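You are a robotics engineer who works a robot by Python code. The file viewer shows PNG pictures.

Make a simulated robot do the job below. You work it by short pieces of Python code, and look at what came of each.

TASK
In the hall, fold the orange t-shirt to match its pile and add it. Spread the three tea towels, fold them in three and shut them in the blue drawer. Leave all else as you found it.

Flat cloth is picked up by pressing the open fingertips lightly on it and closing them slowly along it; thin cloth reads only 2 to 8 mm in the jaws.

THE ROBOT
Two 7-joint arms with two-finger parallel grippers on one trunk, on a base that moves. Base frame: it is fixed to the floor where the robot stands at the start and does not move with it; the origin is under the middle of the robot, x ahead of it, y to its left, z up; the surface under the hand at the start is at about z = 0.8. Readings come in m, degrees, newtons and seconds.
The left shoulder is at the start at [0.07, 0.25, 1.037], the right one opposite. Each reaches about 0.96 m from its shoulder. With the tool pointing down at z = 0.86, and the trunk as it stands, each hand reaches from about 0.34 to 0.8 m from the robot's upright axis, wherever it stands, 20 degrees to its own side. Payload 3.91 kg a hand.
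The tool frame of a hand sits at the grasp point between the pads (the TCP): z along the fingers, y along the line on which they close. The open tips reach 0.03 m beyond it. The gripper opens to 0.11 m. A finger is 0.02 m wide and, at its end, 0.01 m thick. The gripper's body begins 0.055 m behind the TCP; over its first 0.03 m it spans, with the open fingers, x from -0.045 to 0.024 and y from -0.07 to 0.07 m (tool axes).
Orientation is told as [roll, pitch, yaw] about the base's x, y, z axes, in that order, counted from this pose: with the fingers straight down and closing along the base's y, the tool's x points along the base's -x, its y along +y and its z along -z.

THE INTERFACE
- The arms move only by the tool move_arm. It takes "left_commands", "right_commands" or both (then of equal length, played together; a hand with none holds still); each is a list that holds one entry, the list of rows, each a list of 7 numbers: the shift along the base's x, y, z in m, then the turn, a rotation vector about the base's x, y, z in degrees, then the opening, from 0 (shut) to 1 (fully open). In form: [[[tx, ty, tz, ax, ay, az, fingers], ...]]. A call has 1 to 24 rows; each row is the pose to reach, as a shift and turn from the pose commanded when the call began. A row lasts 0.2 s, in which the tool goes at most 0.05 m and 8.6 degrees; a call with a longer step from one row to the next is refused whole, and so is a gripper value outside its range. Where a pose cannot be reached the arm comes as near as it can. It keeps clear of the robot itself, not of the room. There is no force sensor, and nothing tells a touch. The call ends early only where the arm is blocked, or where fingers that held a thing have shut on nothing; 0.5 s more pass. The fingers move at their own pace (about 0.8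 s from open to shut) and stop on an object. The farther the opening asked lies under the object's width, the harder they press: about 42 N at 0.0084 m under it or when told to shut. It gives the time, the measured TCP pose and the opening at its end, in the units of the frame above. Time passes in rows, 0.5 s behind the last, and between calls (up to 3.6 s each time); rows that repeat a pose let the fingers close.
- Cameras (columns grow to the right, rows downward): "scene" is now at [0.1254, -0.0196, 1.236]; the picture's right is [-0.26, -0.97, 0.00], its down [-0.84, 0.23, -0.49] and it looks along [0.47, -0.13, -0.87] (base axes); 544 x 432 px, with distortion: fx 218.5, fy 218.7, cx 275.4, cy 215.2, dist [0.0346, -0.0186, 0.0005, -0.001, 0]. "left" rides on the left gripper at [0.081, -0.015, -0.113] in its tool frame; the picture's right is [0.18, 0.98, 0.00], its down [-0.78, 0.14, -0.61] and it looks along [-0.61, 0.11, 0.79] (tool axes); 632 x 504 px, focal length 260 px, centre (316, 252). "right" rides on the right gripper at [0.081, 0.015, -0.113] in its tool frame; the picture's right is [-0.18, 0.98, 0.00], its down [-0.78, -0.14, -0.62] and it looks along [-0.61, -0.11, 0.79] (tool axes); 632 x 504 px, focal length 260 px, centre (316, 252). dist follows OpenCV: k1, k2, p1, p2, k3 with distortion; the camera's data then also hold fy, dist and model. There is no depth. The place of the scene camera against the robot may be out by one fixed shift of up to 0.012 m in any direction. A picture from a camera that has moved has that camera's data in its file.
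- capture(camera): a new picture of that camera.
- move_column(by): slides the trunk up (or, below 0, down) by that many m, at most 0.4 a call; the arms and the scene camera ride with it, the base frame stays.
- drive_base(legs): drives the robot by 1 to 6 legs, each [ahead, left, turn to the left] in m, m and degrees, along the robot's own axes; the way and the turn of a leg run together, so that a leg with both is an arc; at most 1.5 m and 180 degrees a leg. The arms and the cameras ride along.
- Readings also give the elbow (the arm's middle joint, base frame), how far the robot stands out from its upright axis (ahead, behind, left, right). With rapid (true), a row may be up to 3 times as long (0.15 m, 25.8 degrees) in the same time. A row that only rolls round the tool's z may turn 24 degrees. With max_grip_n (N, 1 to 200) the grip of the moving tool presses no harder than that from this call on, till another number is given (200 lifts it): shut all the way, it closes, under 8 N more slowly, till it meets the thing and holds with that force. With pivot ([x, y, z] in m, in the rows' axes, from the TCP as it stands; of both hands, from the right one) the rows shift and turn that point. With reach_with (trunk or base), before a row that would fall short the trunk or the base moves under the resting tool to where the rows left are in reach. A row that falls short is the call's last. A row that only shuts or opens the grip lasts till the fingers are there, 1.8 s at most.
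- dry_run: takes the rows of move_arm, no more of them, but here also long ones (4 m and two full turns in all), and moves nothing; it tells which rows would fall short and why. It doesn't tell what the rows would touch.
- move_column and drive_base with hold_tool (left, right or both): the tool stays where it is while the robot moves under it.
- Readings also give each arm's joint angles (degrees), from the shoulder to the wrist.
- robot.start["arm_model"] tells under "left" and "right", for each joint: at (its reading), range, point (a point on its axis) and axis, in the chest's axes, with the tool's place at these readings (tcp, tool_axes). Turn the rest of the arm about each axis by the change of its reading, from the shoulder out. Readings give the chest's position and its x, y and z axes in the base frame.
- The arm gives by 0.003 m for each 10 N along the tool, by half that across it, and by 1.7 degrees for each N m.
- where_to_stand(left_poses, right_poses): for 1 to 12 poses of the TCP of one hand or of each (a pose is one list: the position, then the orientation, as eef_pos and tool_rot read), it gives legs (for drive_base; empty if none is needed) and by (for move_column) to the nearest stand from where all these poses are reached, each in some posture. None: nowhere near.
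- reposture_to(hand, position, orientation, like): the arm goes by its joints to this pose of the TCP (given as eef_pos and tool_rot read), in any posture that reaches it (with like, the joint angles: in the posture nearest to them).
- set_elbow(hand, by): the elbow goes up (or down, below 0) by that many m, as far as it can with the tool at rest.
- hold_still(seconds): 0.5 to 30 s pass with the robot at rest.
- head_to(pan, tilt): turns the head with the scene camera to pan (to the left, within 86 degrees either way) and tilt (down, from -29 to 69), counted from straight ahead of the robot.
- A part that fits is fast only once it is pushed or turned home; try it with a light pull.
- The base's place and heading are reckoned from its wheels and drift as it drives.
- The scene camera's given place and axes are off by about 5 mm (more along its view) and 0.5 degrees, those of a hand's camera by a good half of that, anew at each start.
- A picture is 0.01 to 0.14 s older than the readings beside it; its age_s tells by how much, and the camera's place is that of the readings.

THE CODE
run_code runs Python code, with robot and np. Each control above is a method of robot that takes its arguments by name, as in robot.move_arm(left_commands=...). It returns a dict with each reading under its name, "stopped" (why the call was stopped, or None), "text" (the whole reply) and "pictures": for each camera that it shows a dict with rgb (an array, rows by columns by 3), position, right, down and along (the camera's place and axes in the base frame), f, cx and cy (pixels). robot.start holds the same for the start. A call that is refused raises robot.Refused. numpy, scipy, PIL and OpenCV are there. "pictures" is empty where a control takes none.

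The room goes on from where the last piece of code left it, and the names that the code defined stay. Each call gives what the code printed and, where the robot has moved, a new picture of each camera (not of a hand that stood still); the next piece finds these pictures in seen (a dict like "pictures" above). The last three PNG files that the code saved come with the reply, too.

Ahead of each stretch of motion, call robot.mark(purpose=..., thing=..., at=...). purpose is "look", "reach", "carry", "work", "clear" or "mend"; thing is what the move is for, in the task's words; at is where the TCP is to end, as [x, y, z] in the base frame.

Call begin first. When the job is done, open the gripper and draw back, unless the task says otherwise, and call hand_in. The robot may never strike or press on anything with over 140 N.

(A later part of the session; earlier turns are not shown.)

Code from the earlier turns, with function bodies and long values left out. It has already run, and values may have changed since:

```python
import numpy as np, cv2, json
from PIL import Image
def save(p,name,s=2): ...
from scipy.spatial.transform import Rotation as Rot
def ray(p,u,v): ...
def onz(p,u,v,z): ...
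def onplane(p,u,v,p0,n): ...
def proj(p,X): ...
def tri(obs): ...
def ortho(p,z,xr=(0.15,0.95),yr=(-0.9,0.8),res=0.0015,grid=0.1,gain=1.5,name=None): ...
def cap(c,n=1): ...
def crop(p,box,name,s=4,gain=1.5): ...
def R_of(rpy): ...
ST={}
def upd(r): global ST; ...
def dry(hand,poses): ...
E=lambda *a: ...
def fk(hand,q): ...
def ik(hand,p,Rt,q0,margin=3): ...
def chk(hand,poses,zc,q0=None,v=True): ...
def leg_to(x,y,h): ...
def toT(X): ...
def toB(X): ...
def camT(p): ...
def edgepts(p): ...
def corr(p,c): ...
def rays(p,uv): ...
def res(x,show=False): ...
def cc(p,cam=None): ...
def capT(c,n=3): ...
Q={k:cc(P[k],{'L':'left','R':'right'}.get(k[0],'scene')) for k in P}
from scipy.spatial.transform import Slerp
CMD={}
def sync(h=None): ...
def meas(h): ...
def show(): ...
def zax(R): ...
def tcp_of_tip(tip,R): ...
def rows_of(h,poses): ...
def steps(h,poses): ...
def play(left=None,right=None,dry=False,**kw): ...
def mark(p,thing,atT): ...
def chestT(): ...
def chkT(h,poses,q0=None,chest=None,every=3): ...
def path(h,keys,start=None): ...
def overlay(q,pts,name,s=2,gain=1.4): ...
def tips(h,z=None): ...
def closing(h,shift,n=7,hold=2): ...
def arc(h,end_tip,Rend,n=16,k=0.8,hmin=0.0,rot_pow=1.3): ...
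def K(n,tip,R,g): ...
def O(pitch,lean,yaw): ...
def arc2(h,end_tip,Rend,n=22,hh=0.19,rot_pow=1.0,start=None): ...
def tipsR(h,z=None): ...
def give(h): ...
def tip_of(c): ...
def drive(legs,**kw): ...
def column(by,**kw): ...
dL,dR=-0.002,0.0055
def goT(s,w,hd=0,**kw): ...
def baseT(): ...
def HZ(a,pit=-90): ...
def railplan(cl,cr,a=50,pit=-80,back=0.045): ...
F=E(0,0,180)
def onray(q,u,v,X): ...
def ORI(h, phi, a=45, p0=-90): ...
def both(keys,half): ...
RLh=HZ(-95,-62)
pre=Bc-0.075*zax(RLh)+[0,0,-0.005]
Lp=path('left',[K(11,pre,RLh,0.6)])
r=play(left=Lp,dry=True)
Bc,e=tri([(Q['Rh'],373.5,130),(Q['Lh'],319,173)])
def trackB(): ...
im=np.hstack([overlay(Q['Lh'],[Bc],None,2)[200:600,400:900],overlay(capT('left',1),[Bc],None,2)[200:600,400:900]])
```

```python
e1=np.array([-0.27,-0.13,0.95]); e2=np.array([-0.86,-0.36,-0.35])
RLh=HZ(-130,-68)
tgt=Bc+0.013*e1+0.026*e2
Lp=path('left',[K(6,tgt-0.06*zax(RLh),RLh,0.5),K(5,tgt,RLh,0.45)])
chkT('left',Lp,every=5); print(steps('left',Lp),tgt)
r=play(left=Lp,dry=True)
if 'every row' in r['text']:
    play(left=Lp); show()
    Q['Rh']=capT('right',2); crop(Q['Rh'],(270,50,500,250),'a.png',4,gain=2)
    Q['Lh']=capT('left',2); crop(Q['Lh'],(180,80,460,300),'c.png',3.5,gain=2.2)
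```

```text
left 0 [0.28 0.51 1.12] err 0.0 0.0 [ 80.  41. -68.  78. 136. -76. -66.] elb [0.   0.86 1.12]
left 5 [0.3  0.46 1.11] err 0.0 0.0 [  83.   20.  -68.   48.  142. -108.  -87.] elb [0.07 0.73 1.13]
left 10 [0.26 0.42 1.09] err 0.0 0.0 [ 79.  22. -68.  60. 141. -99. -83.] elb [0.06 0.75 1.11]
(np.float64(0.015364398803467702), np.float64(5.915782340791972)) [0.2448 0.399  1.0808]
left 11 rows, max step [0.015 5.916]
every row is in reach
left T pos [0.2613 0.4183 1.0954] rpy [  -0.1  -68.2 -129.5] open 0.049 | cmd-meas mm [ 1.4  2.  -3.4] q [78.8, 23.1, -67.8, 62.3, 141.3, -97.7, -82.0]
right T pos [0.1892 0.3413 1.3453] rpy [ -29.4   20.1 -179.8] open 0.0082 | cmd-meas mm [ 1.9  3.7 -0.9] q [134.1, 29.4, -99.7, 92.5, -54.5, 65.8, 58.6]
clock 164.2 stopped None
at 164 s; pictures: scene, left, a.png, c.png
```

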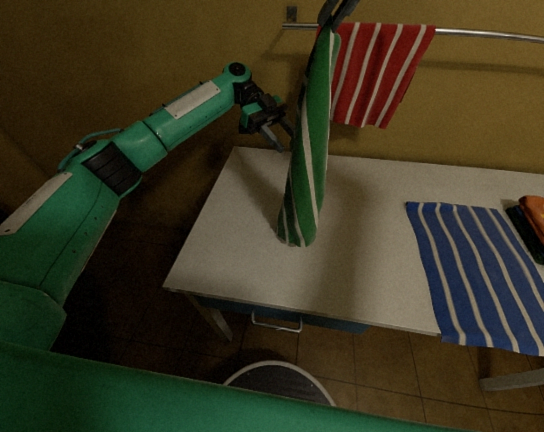

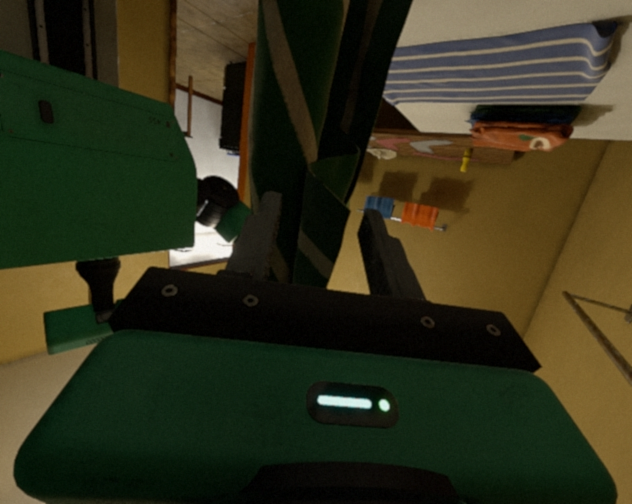

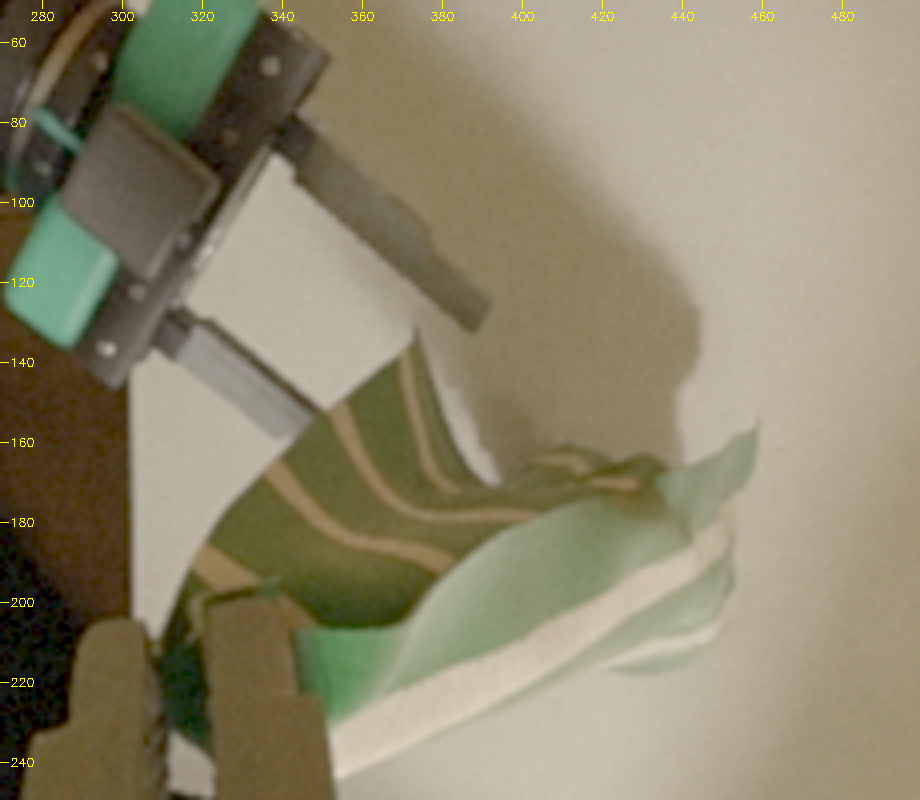

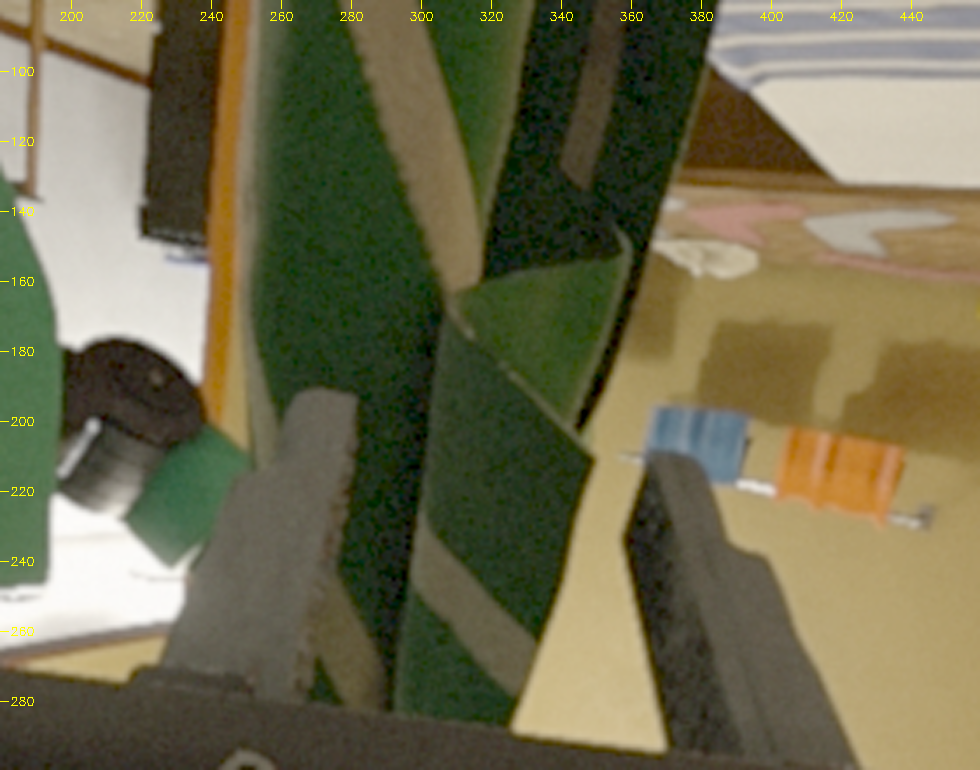

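```python
p,R,g=CMD['left']; p2=p+0.006*zax(R)+R.apply([0,0.004,0])+[0,0,-0.002]
play(left=[(p+(p2-p)*min(1,(i+1)/2),R,g*(1-(i+1)/5)) for i in range(5)]+[(p2,R,0)]); show()
tr=tip_of(CMD['right']); tl=tip_of(CMD['left']); print(tl,tr,np.linalg.norm(tl-tr))
OLh=O(-40,-35,-90); ORh=E(30,-35,0)*F
Lp=path('left',[K(7,(0.23,0.55,1.175),Slerp([0,1],Rot.concatenate([R,OLh]))(0.5),0),K(8,(0.21,0.645,1.31),OLh,0)])
Rp=path('right',[K(7,(0.205,0.375,1.32),E(30,-28,0)*F,0),K(8,(0.21,0.405,1.318),ORh,0)])
print([round(float(np.linalg.norm(tip_of(a)-tip_of(b))),3) for a,b in zip(Lp,Rp)],steps('left',Lp))
chkT('left',Lp,every=5); chkT('right',Rp,every=14)
r=play(Lp,Rp,dry=True)
if 'every row' in r['text'] and ST['left_opening']>0.0012:
    mark('work','green tea towel: stretch its short edge',Lp[-1][0])
    play(Lp,Rp); show()
```

```text
left T pos [0.2602 0.4119 1.091 ] rpy [  -0.1  -68.1 -129.5] open 0.0022 | cmd-meas mm [ 2.   1.6 -3.2] q [78.4, 22.5, -67.8, 62.3, 140.8, -97.3, -81.9]
right T pos [0.1892 0.3413 1.3453] rpy [ -29.4   20.1 -179.8] open 0.0082 | cmd-meas mm [ 1.9  3.7 -0.9] q [134.1, 29.4, -99.7, 92.5, -54.5, 65.8, 58.6]
clock 171.4 stopped None
[0.2443 0.3922 1.0765] [0.2  0.36 1.32] 0.24954727922691608
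[0.245, 0.238, 0.232, 0.228, 0.227, 0.228, 0.229, 0.228, 0.226, 0.226, 0.227, 0.229, 0.233, 0.237, 0.24] (np.float64(0.03342756430965378), np.float64(5.081003611384858))
left 0 [0.26 0.43 1.1 ] err 0.0 0.0 [ 79.  26. -68.  66. 139. -94. -82.] elb [0.05 0.77 1.11]
left 5 [0.24 0.55 1.18] err 0.0 0.0 [ 85.  48. -64.  86. 130. -84. -74.] elb [-0.03  0.89  1.16]
left 10 [0.21 0.63 1.27] err 0.0 0.0 [ 94.  59. -60.  96. 120. -79. -65.] elb [-0.09  0.95  1.2 ]
left 14 [0.19 0.66 1.33] err 0.0 0.0 [100.  64. -59. 103. 108. -77. -58.] elb [-0.12  0.96  1.22]
right 0 [0.19 0.35 1.34] err 0.0 0.0 [ 134.   29. -100.   92.  -55.   64.   59.] elb [-0.04 -0.07  1.42]
right 14 [0.2  0.39 1.34] err 0.0 0.0 [ 137.   25. -103.   97.  -69.   53.   65.] elb [-0.05 -0.04  1.44]
left 15 rows, max step [0.033 5.081]
right 15 rows, max step [0.005 1.143]
every row is in reach
left T pos [0.1933 0.6606 1.3313] rpy [  46.1  -26.5 -114.1] open 0.0022 | cmd-meas mm [ 0.9  1.6 -2.5] q [102.0, 64.5, -60.4, 103.2, 108.4, -75.8, -56.7]
right T pos [0.1925 0.389  1.3403] rpy [ -29.9   35.3 -179.9] open 0.0082 | cmd-meas mm [ 2.6  1.  -1. ] q [136.9, 25.8, -102.7, 98.3, -69.0, 53.1, 66.0]
clock 175.1 stopped None
at 175 s; pictures: scene, right, left
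```

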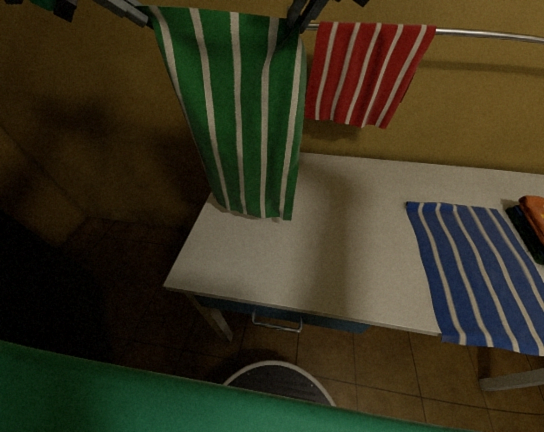

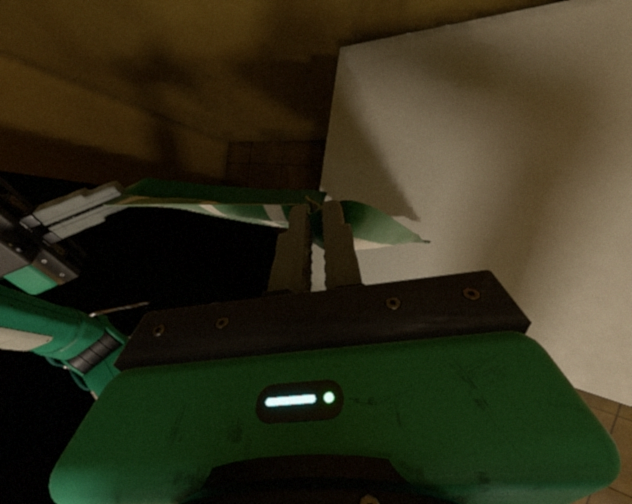

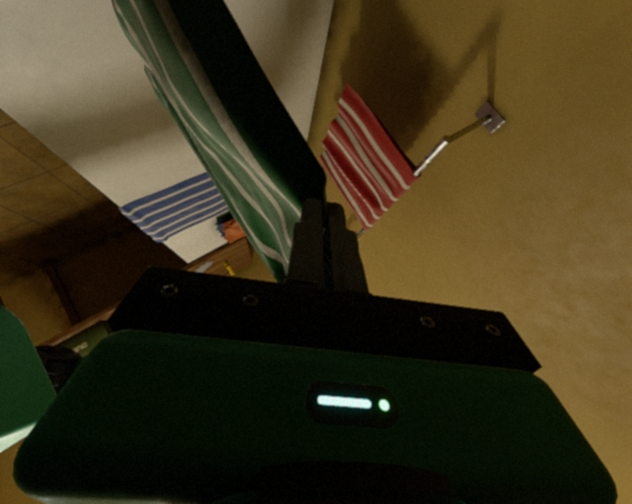

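```python
Q['Rh']=capT('right',2); Q['sh']=capT('scene',2); Q['Lh']=capT('left',2)
crop(Q['sh'],(130,0,330,230),'a.png',4,gain=2); crop(Q['Rh'],(280,170,450,270),'b.png',6,gain=2)
crop(Q['sg'],(380,160,544,310),'c.png',6,gain=1.8)
```

```text
at 178 s; pictures: a.png, b.png, c.png
```

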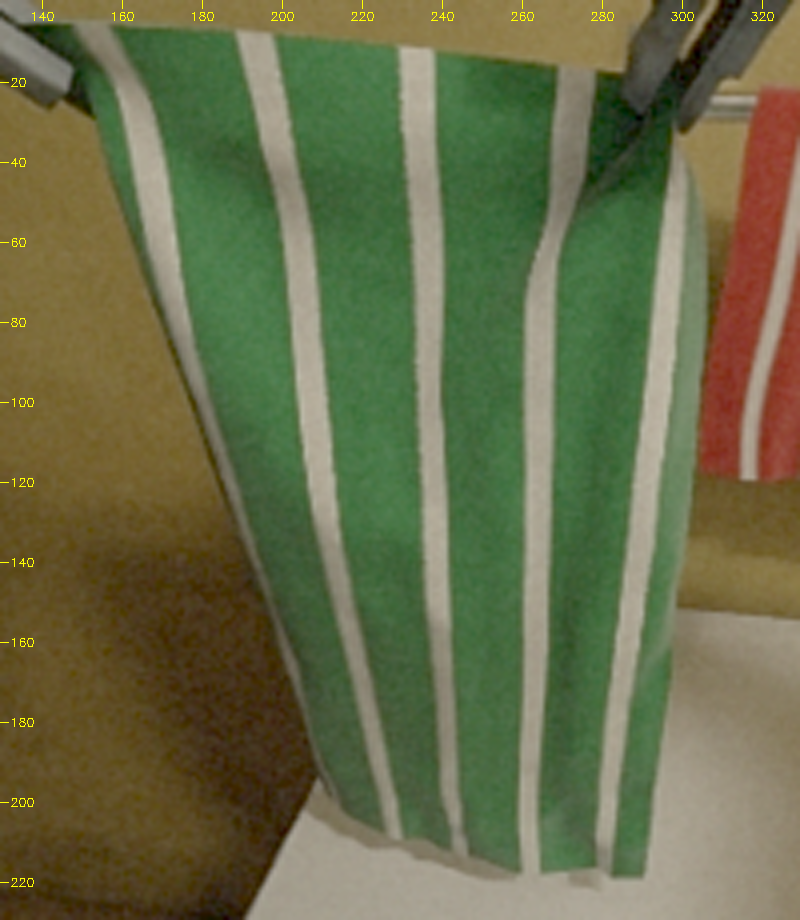

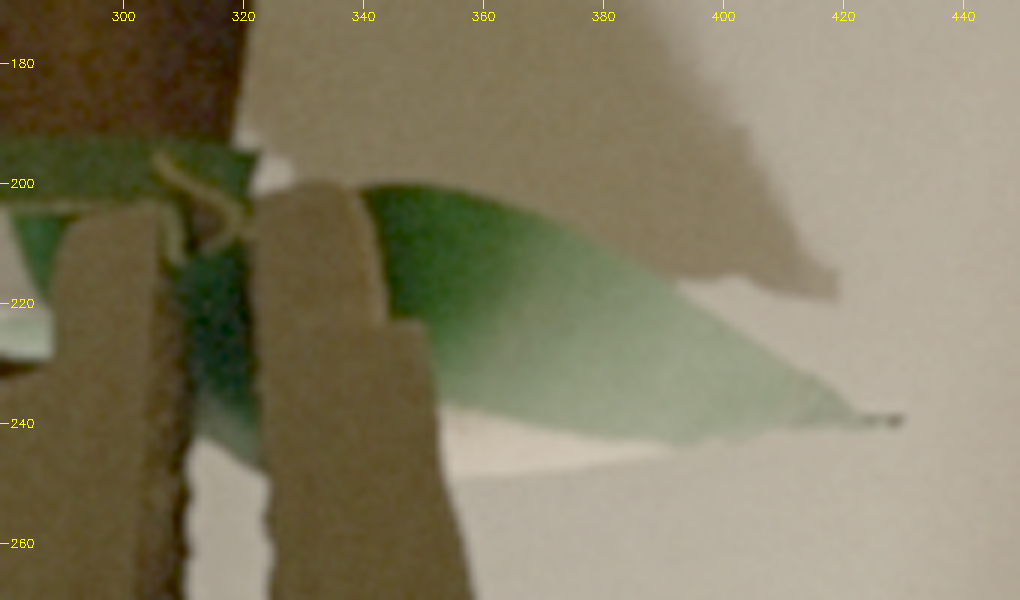

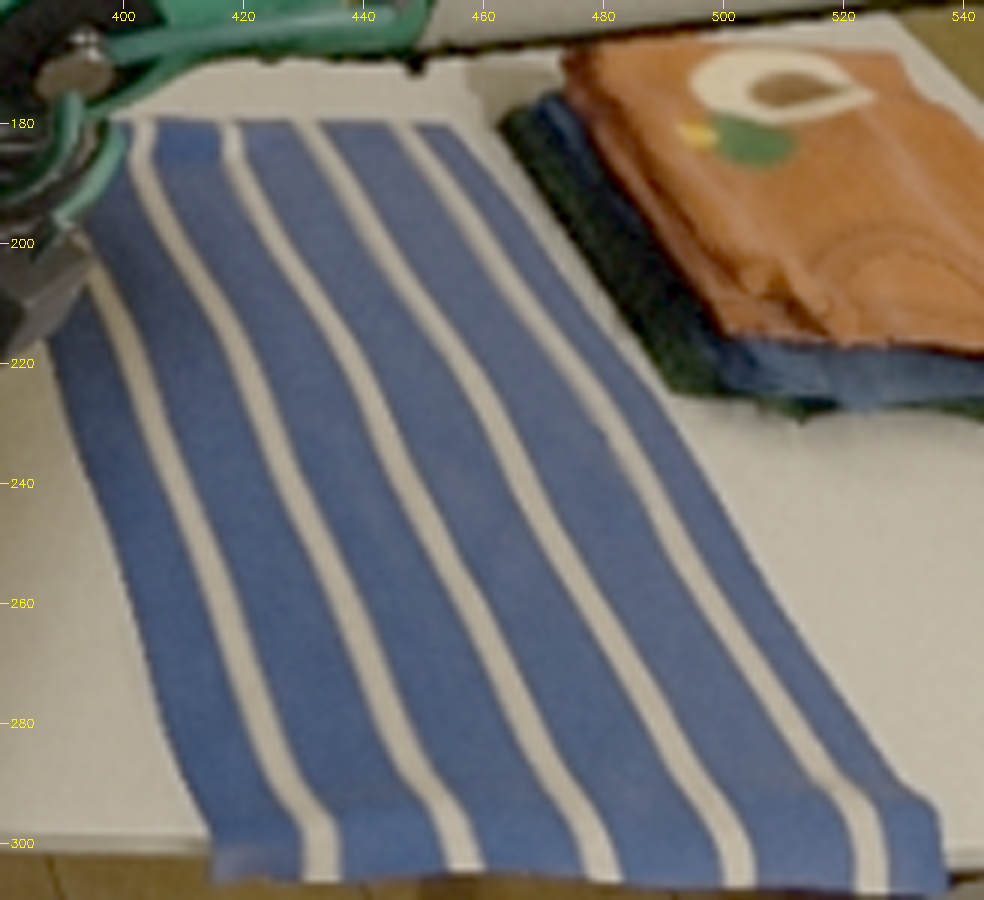

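```python
Xb,e=tri([(Q['sh'],290.5,218.5),(Q['Rh'],430,239.5)]); print(Xb,e)
tl=tip_of(CMD['left']); tr=tip_of(CMD['right']); hang=tr[2]-Xb[2]; print(tl,tr,hang)
z0=0.803+hang  # right tip height at which the end touches
def two(keys,wl,wr):
    return (path('left',[K(n,(s,wl,z-0.008),a,0) for n,s,z,a,b in keys]),path('right',[K(n,(s,wr,z),b,0) for n,s,z,a,b in keys]))
OL2=O(-48,-30,-90); OR2=E(25,-48,0)*F
keys=[(11,0.485,z0+0.025,OL2,OR2),(4,0.415,z0-0.02,OL2,OR2),(6,0.27,z0-0.14,O(-42,-28,-90),E(26,-42,0)*F)]
Lp,Rp=two(keys,0.668,0.425)
print(steps('left',Lp),steps('right',Rp)); chkT('left',Lp,every=10); chkT('right',Rp,every=10)
r=play(Lp,Rp,dry=True)
```

```text
[0.2022 0.3883 0.8567] [0.0018529092068955606, 0.0018529092068955426]
[0.21  0.645 1.31 ] [0.21  0.405 1.318] 0.4613353389659225
(np.float64(0.038446851911768776), np.float64(1.0540443782625886)) (np.float64(0.03841366410979978), np.float64(1.2658667156842205))
left 0 [0.21 0.66 1.33] err 0.0 0.0 [101.  63. -61. 101. 107. -75. -59.] elb [-0.12  0.96  1.22]
left 10 [0.47 0.68 1.3 ] err 0.0 0.0 [100.  36. -66.  51.  98. -68. -90.] elb [0.02 0.83 1.24]
left 20 [0.25 0.68 1.14] err 0.0 0.0 [ 84.  69. -70. 108.  93. -56. -62.] elb [-0.15  0.98  1.16]
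right 0 [0.21 0.39 1.34] err 0.0 0.0 [ 136.   25. -103.   96.  -70.   53.   64.] elb [-0.04 -0.04  1.44]
right 10 [0.46 0.41 1.31] err 0.0 0.0 [ 117.    4. -104.   46.  -73.   48.   33.] elb [0.05 0.11 1.35]
right 20 [0.25 0.41 1.14] err 0.0 0.0 [ 125.   19. -118.  104. -105.   37.   91.] elb [0.01 0.   1.39]
left 21 rows, max step [0.038 1.054]
right 21 rows, max step [0.038 1.266]
every row is in reach
at 178 s; pictures: scene
```

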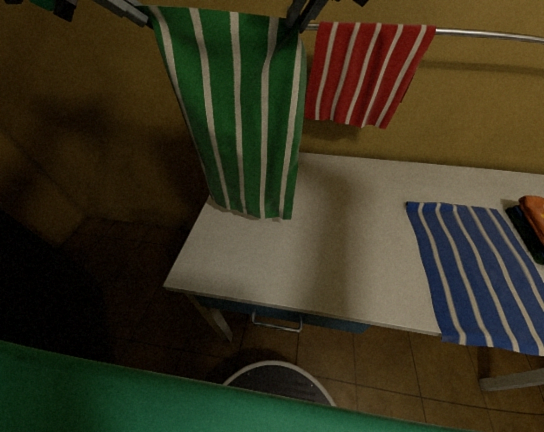

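```python
mark('work','green tea towel: spread it on the table',(0.0,0.65,0.85))
Lp,Rp=two([(11,0.495,z0+0.03,OL2,OR2)],0.643,0.400)
play(Lp,Rp)
Lp,Rp=two([(4,0.40,z0-0.02,OL2,OR2),(5,0.26,z0-0.14,O(-42,-28,-90),E(26,-42,0)*F)],0.643,0.400)
play(Lp,Rp); show()
Q['sh']=capT('scene',2); crop(Q['sh'],(170,60,350,220),'a.png',5,gain=2)
```

```text
left T pos [0.2411 0.6552 1.1397] rpy [  46.3  -20.7 -109.8] open 0.0022 | cmd-meas mm [ 1.2  1.9 -3.7] q [86.2, 69.0, -71.1, 112.5, 89.6, -55.0, -56.3]
right T pos [0.2395 0.3864 1.1449] rpy [ -25.9   42.4 -179.6] open 0.0082 | cmd-meas mm [ 2.4  0.4 -0.5] q [128.1, 22.1, -119.7, 109.2, -107.3, 36.2, 93.1]
clock 183.5 stopped None
at 184 s; pictures: scene, right, left, a.png
```

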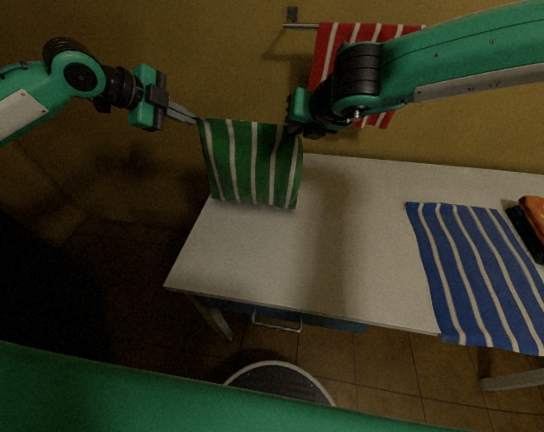

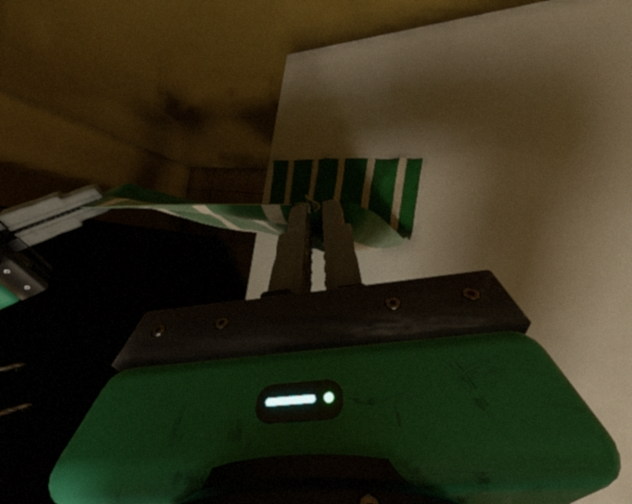

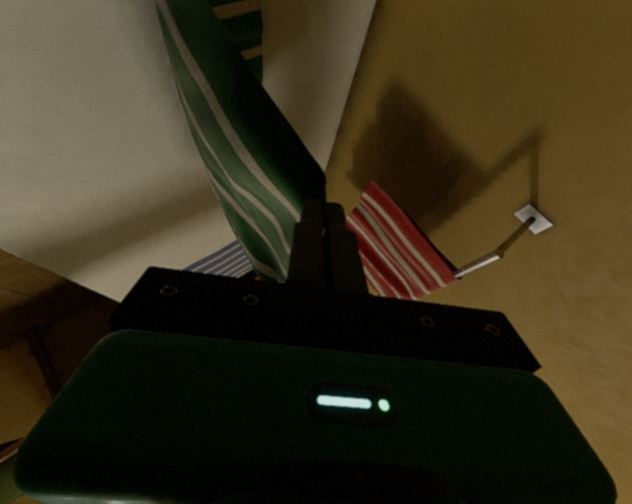

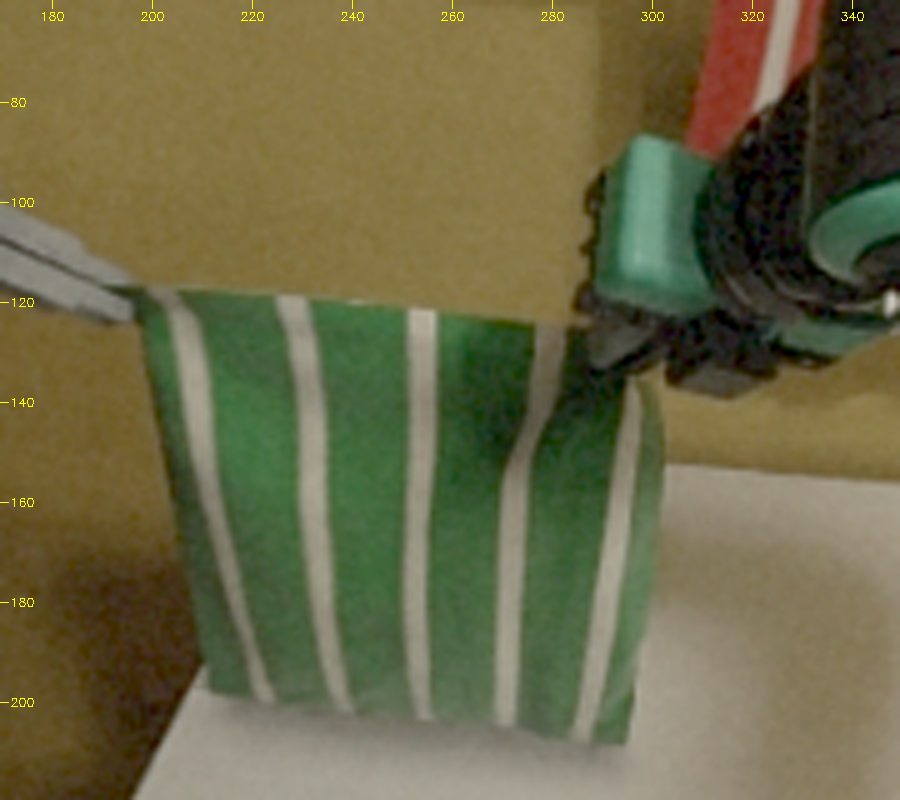

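```python
Q['Rh']=capT('right',2); print(onz(Q['Rh'],422,159,0.806),onz(Q['Rh'],273,161,0.806),onz(Q['Rh'],287,55,0.805))
OL3=O(-24,-22,-90); OR3=E(28,-18,0)*F
Lp=path('left',[K(7,(0.10,0.638,0.945),O(-32,-25,-90),0),K(6,(-0.02,0.636,0.816),OL3,0)])
Rp=path('right',[K(7,(0.10,0.393,0.953),E(27,-30,0)*F,0),K(6,(-0.015,0.390,0.824),OR3,0)])
chkT('left',Lp,every=6); chkT('right',Rp,every=6)
r=play(Lp,Rp,dry=True)
if 'every row' in r['text']:
    play(Lp,Rp); show()
    Q['s']=capT('scene'); ortho(Q['s'],0.802,xr=(-0.1,0.55),yr=(0.2,0.8),res=0.001,grid=0.05,name='a.png',gain=1.8);
```

```text
[0.4277 0.3842 0.806 ] [0.4265 0.6982 0.806 ] [0.6717 0.7104 0.805 ]
left 0 [0.23 0.66 1.12] err 0.0 0.0 [ 85.  70. -72. 114.  89. -56. -56.] elb [-0.15  0.98  1.17]
left 6 [0.09 0.65 0.97] err 0.0 0.0 [ 72.  84. -82. 135.  72. -45. -42.] elb [-0.25  1.01  1.16]
left 10 [-0.01  0.65  0.87] err 2.5 0.8 [ 53.  88. -86. 141.  50. -38. -31.] elb [-0.28  1.01  1.15]
left 11 [-0.02  0.65  0.85] err 3.9 1.1 [ 43.  88. -80. 141.  47. -37. -29.] elb [-0.28  1.01  1.15]
left 12 [-0.03  0.65  0.84] err 4.2 1.2 [ 35.  87. -74. 141.  45. -38. -28.] elb [-0.28  1.01  1.14]
right 0 [0.23 0.39 1.13] err 0.0 0.0 [ 127.   22. -120.  110. -107.   36.   94.] elb [ 0.   -0.02  1.39]
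right 6 [0.09 0.38 0.98] err 0.0 0.0 [ 110.   23. -120.  130. -134.   47.  122.] elb [ 0.05 -0.03  1.3 ]
right 12 [-0.02  0.38  0.85] err 0.0 0.0 [  90.   21. -124.  135. -151.   54.  133.] elb [ 0.07 -0.01  1.17]
left 13 rows, max step [0.039 1.491]
right 13 rows, max step [0.039 2.007]
every row is in reach
left T pos [-0.0335  0.6448  0.8458] rpy [ 26.3 -20.7 -99.5] open 0.0022 | cmd-meas mm [ 2.2  2.4 -4.4] q [56.7, 88.1, -96.9, 143.1, 40.3, -37.2, -23.3]
right T pos [-0.0252  0.3752  0.8507] rpy [ -28.3   18.3 -179.8] open 0.0084 | cmd-meas mm [ 2.   0.7 -1.5] q [88.3, 22.0, -122.4, 135.3, -150.9, 55.4, 131.0]
clock 188.3 stopped None
at 188 s; pictures: scene, right, left, a.png
```

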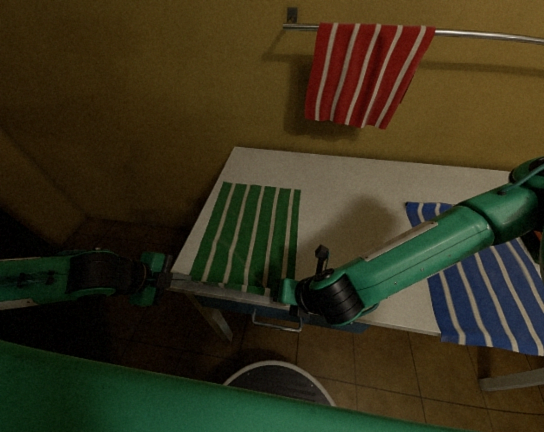

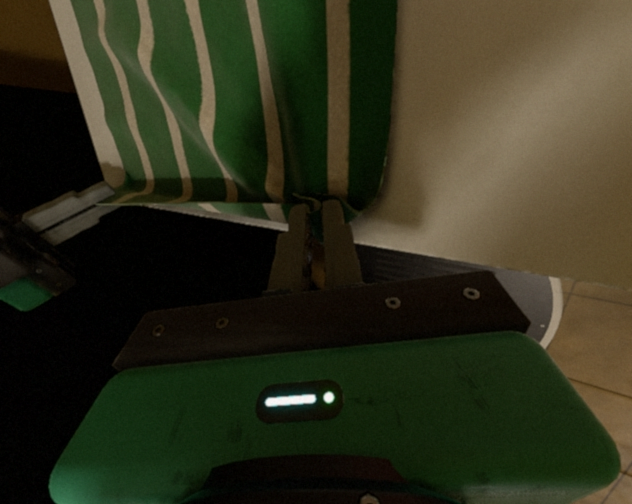

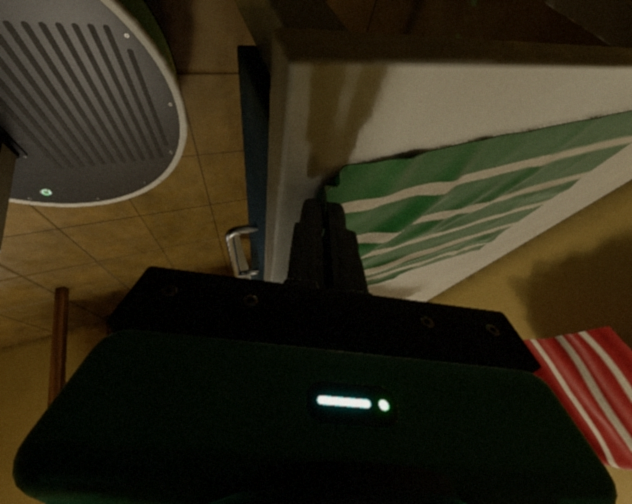

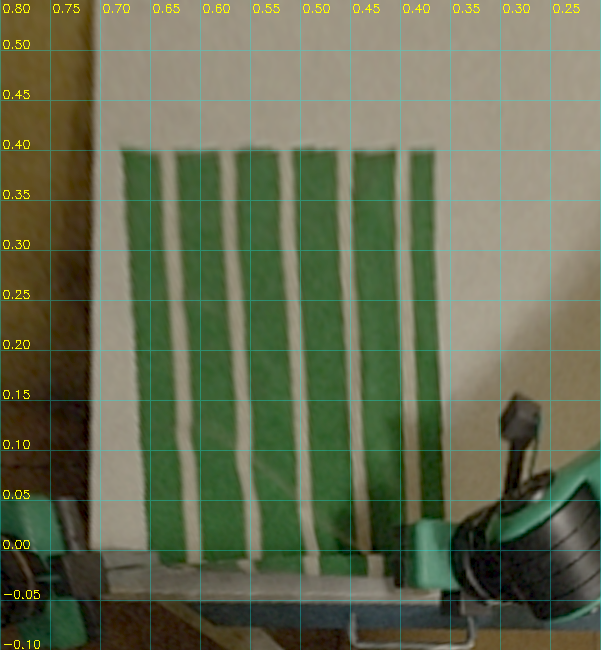

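```python
g=0.03/0.11
Lp=path('left',[K(3,(-0.02,0.636,0.817),OL3,g)]); Rp=path('right',[K(3,(-0.015,0.385,0.829),OR3,g)])
mark('clear','green tea towel',(-0.05,0.66,0.95))
play(Lp,Rp)
drive([[-0.055,0,0]])
tl=tip_of(CMD['left']); tr=tip_of(CMD['right'])
Lp=path('left',[K(6,(-0.04,0.63,0.95),O(-8,-10,-70),0.4)]); Rp=path('right',[K(6,(-0.04,0.27,0.95),E(8,-5,-155),0.4)])
play(Lp,Rp); show(); print(baseT())
Q['s']=capT('scene'); ortho(Q['s'],0.802,xr=(-0.1,0.55),yr=(0.2,0.8),res=0.001,grid=0.05,name='a.png',gain=1.8);
```

```text
STOPPED stopped in leg 1: the robot was blocked; the commanded pose is now the measured one
!! clock: 195.8
left_eef_pos: [0.0857, 0.4806, 0.8606]
left_tool_rot: [21.8, -20.1, -85.5]
left_opening: 0.035
left_joint angles: [59.3, 87.0, -94.1, 143.9, 48.0, -44.0, -22.3]
left_elbow: [-0.216, 0.8011, 1.153]
left hand out of reach, approached as far as the arm can: row 2 (row 2: joint 4 at its end (1 is at the shoulder); short by 0.026 m and 5.0 degrees)
right_eef_pos: [0.143, 0.182, 0.8922]
right_tool_rot: [-14.6, 12.5, -160.6]
right_opening: 0.0344
right_joint angles: [105.2, 20.0, -124.7, 135.9, -121.9, 49.9, 114.7]
right_elbow: [0.278, -0.1523, 1.264]
left joints allow a turn about the tool's z of: [150.0, -190.0]
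right joints allow a turn about the tool's z of: [110.0, -330.0]
trunk travel left (down, up): [-0.61, 0.33]
robot x, y, heading: [-0.2202, 0.1458, 9.0]
stands out: [0.51, 0.29, 0.72, 0.45]
chest position: [-0.2131, 0.1462, 1.1749]
chest axes: [[0.9873, 0.1588, -0.0027], [-0.1588, 0.9873, -0.0012], [0.0025, 0.0016, 1.0]]
head pan, tilt: [8.0, 50.0]
left T pos [-0.068   0.6428  0.8606] rpy [ 21.8 -20.1 -94.5] open 0.035 | cmd-meas mm [0. 0. 0.] q [59.3, 87.0, -94.1, 143.9, 48.0, -44.0, -22.3]
right T pos [-0.0582  0.3389  0.8922] rpy [ -14.6   12.5 -169.6] open 0.0344 | cmd-meas mm [0. 0. 0.] q [105.2, 20.0, -124.7, 135.9, -121.9, 49.9, 114.7]
clock 195.8 stopped None
(array([-0.423,  0.36 ]), 0.0)
at 196 s; pictures: scene, right, left, a.png
```

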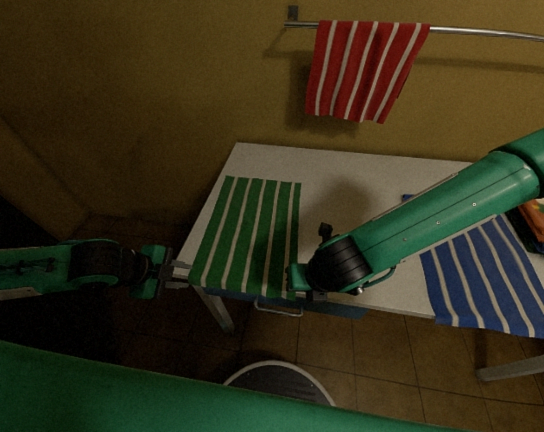

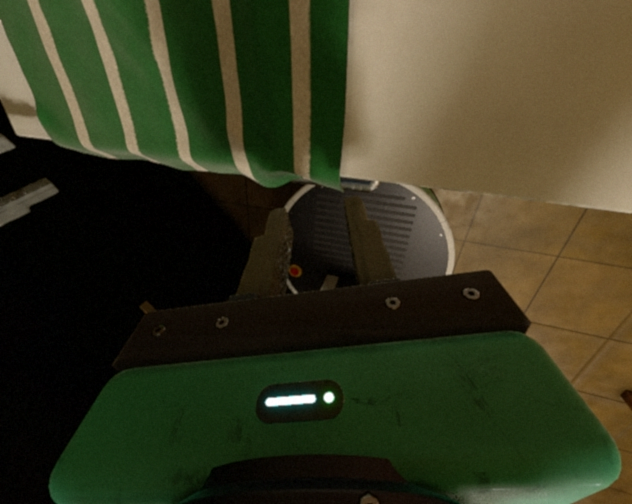

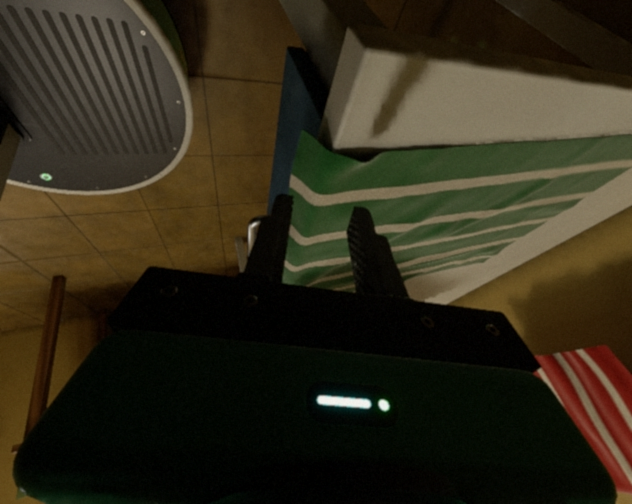

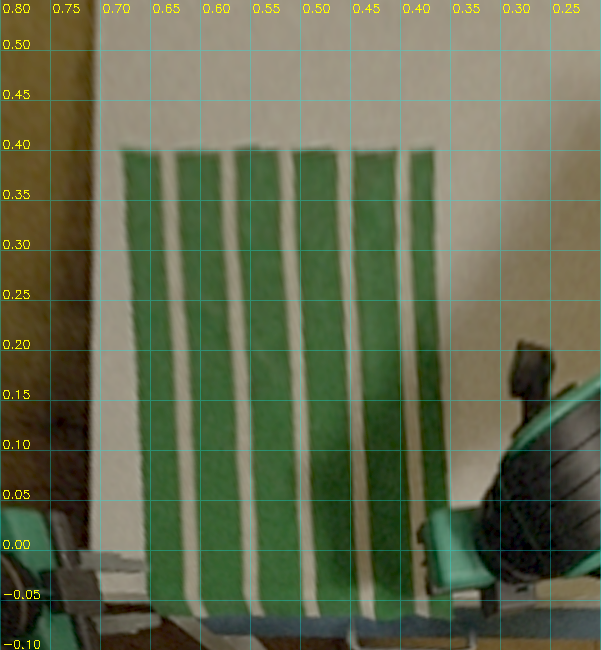

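```python
mark('mend','move the left elbow away from the wardrobe',(-0.03,0.49,0.86))
goT(-0.385,0.205); print(baseT()); show()
mark('look','wardrobe',CMD['left'][0])
upd(robot.head_to(pan=86,tilt=30)); Q['w3']=capT('scene',6)
crop(Q['w3'],(100,0,460,300),'a.png',3,gain=2.5)
upd(robot.head_to(pan=0,tilt=50)); Q['s']=Q['sr']=capT('scene',4)
crop(Q['s'],(180,0,350,140),'b.png',6)
ortho(Q['s'],0.802,xr=(-0.1,0.55),yr=(-0.4,0.8),res=0.0012,grid=0.05,name='c.png',gain=1.8);
```

```text
(array([-0.38 ,  0.198]), 0.0)
left T pos [-0.0304  0.4864  0.8607] rpy [ 21.8 -20.1 -94.6] open 0.035 | cmd-meas mm [0. 0. 0.] q [59.3, 86.9, -94.1, 144.0, 48.0, -44.0, -22.2]
right T pos [-0.0209  0.1821  0.8921] rpy [ -14.6   12.5 -169.6] open 0.0344 | cmd-meas mm [0. 0. 0.] q [105.2, 20.0, -124.7, 135.9, -121.9, 49.9, 114.7]
clock 197.7 stopped None
at 202 s; pictures: scene, right, left, a.png, b.png, c.png
```

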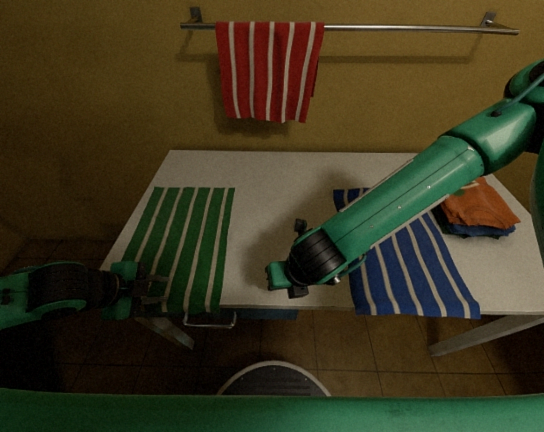

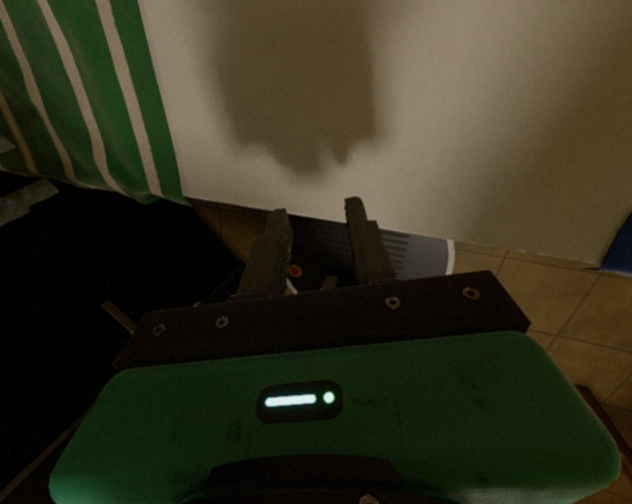

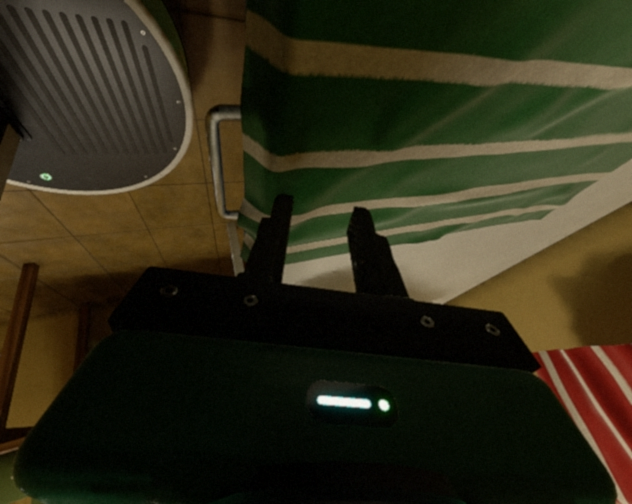

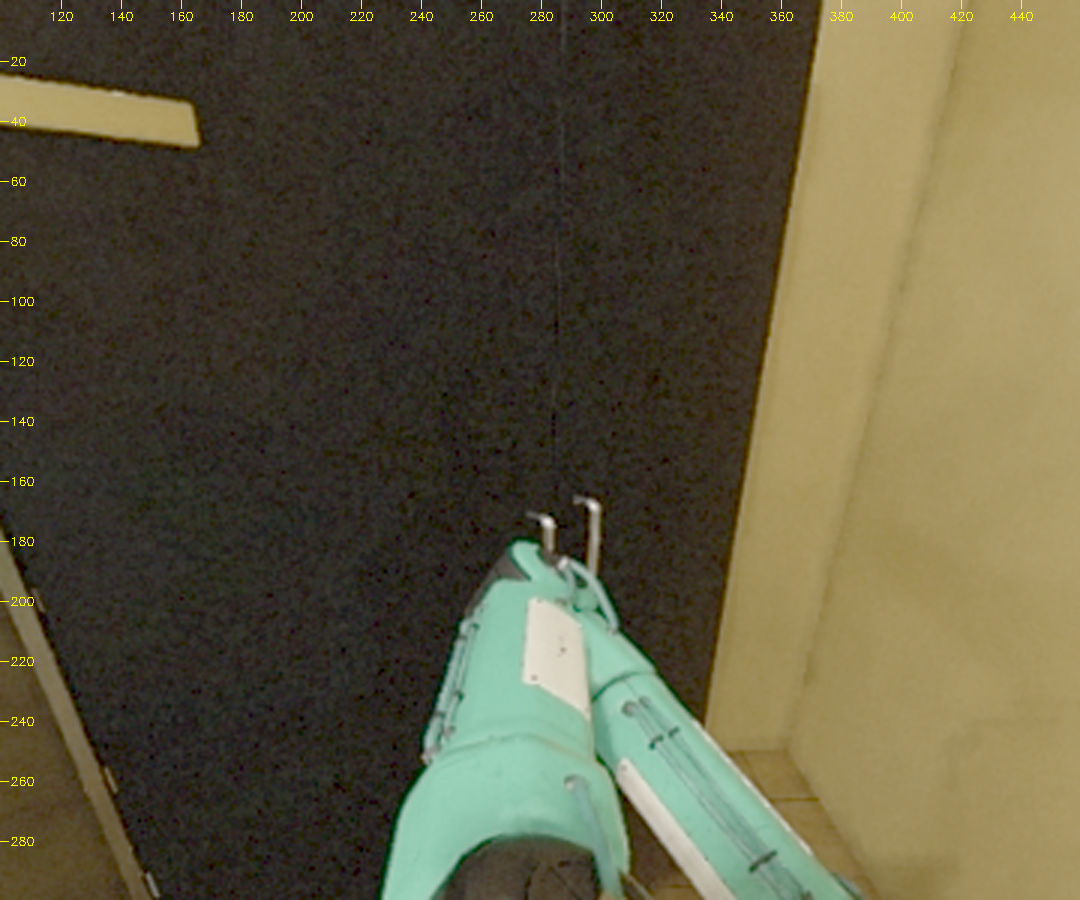

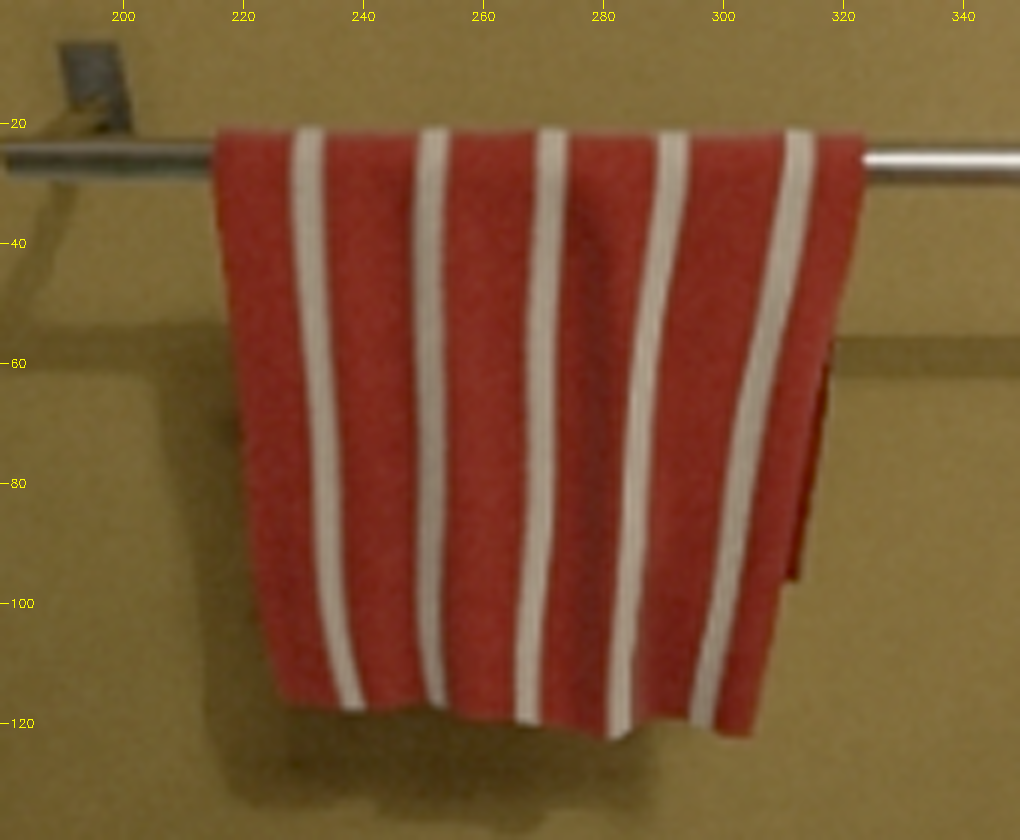

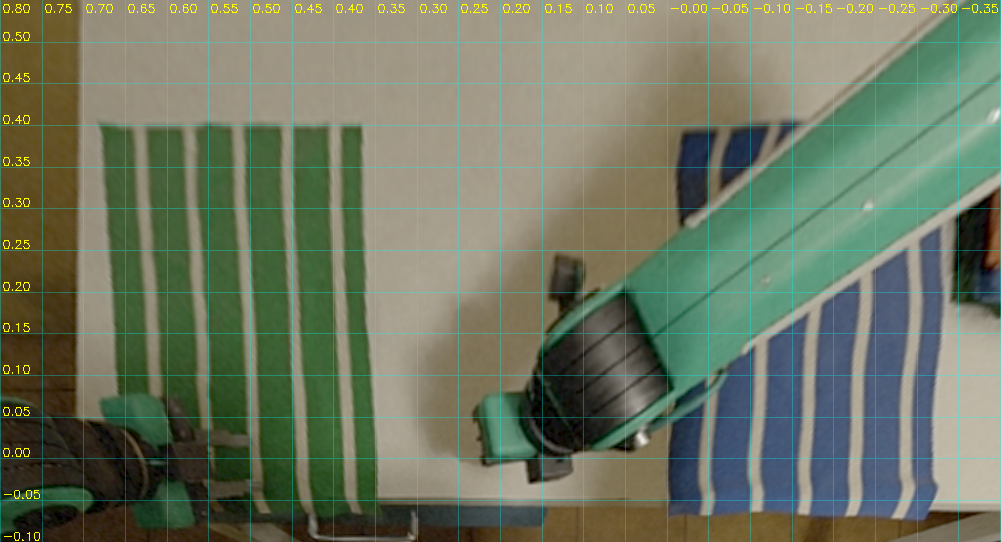

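```python
cr,e=tri([(Q['sr'],305,122),(Q['c25'],258.3,220)]); print(cr,e)
cr=onray(Q['sr'],305,122,cr); cl=onplane(Q['sr'],226,116,(0.55,0,0),(1,0,0)); print(cl,cr)
g=0.06/0.11
RL=HZ(-48,-80); RR=HZ(48,-80)*F
pl=cl+[0,0,0.016+dL]-0.05*zax(RL); pr=cr+[0,0,0.016+dR]-0.05*zax(RR)
Lp=path('left',[K(5,(0.08,0.47,0.90),Slerp([0,1],Rot.concatenate([CMD['left'][1],RL]))(0.2),0.4),K(14,pl,RL,g)])
Rp=path('right',[K(5,(0.08,0.15,0.92),Slerp([0,1],Rot.concatenate([CMD['right'][1],RR]))(0.2),0.4),K(14,pr,RR,g)])
print(steps('left',Lp),steps('right',Rp))
r=play(Lp,Rp,dry=True)
if 'every row' in r['text']:
    mark('reach','red tea towel on the rail',Lp[-1][0])
    play(Lp,Rp); show()
    Q['s']=capT('scene'); Q['L']=capT('left'); Q['R']=capT('right')
    crop(Q['L'],(200,80,440,300),'a.png',4,gain=1.8); crop(Q['R'],(200,80,440,300),'b.png',4,gain=1.8)
    print(proj(Q['L'],cl),proj(Q['R'],cr))
```

```text
[0.362  0.122  1.0851] [0.0007575737571329128, 0.000757573757132746]
[0.55   0.3866 1.0122] [0.3623 0.1218 1.0858]
(np.float64(0.039809954260932305), np.float64(3.7701127180834906)) (np.float64(0.02714870258774993), np.float64(4.099860571111876))
left 19 rows, max step [0.04 3.77]
right 19 rows, max step [0.027 4.1  ]
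every row is in reach
left T pos [0.4974 0.4455 1.0393] rpy [  1.  -79.8 -49.1] open 0.0605 | cmd-meas mm [-0.1 -0.4  0.8] q [67.2, 33.8, -57.1, 55.5, 129.3, -36.1, -67.9]
right T pos [0.3095 0.0627 1.1212] rpy [   1.5   79.9 -130.6] open 0.0604 | cmd-meas mm [ 0.2  0.6 -0.1] q [94.0, 53.8, -98.4, 106.9, -138.5, 6.7, 49.6]
clock 206.0 stopped None
[318.1365 165.5814] [319.3323 211.0444]
at 206 s; pictures: scene, right, left, a.png, b.png
```

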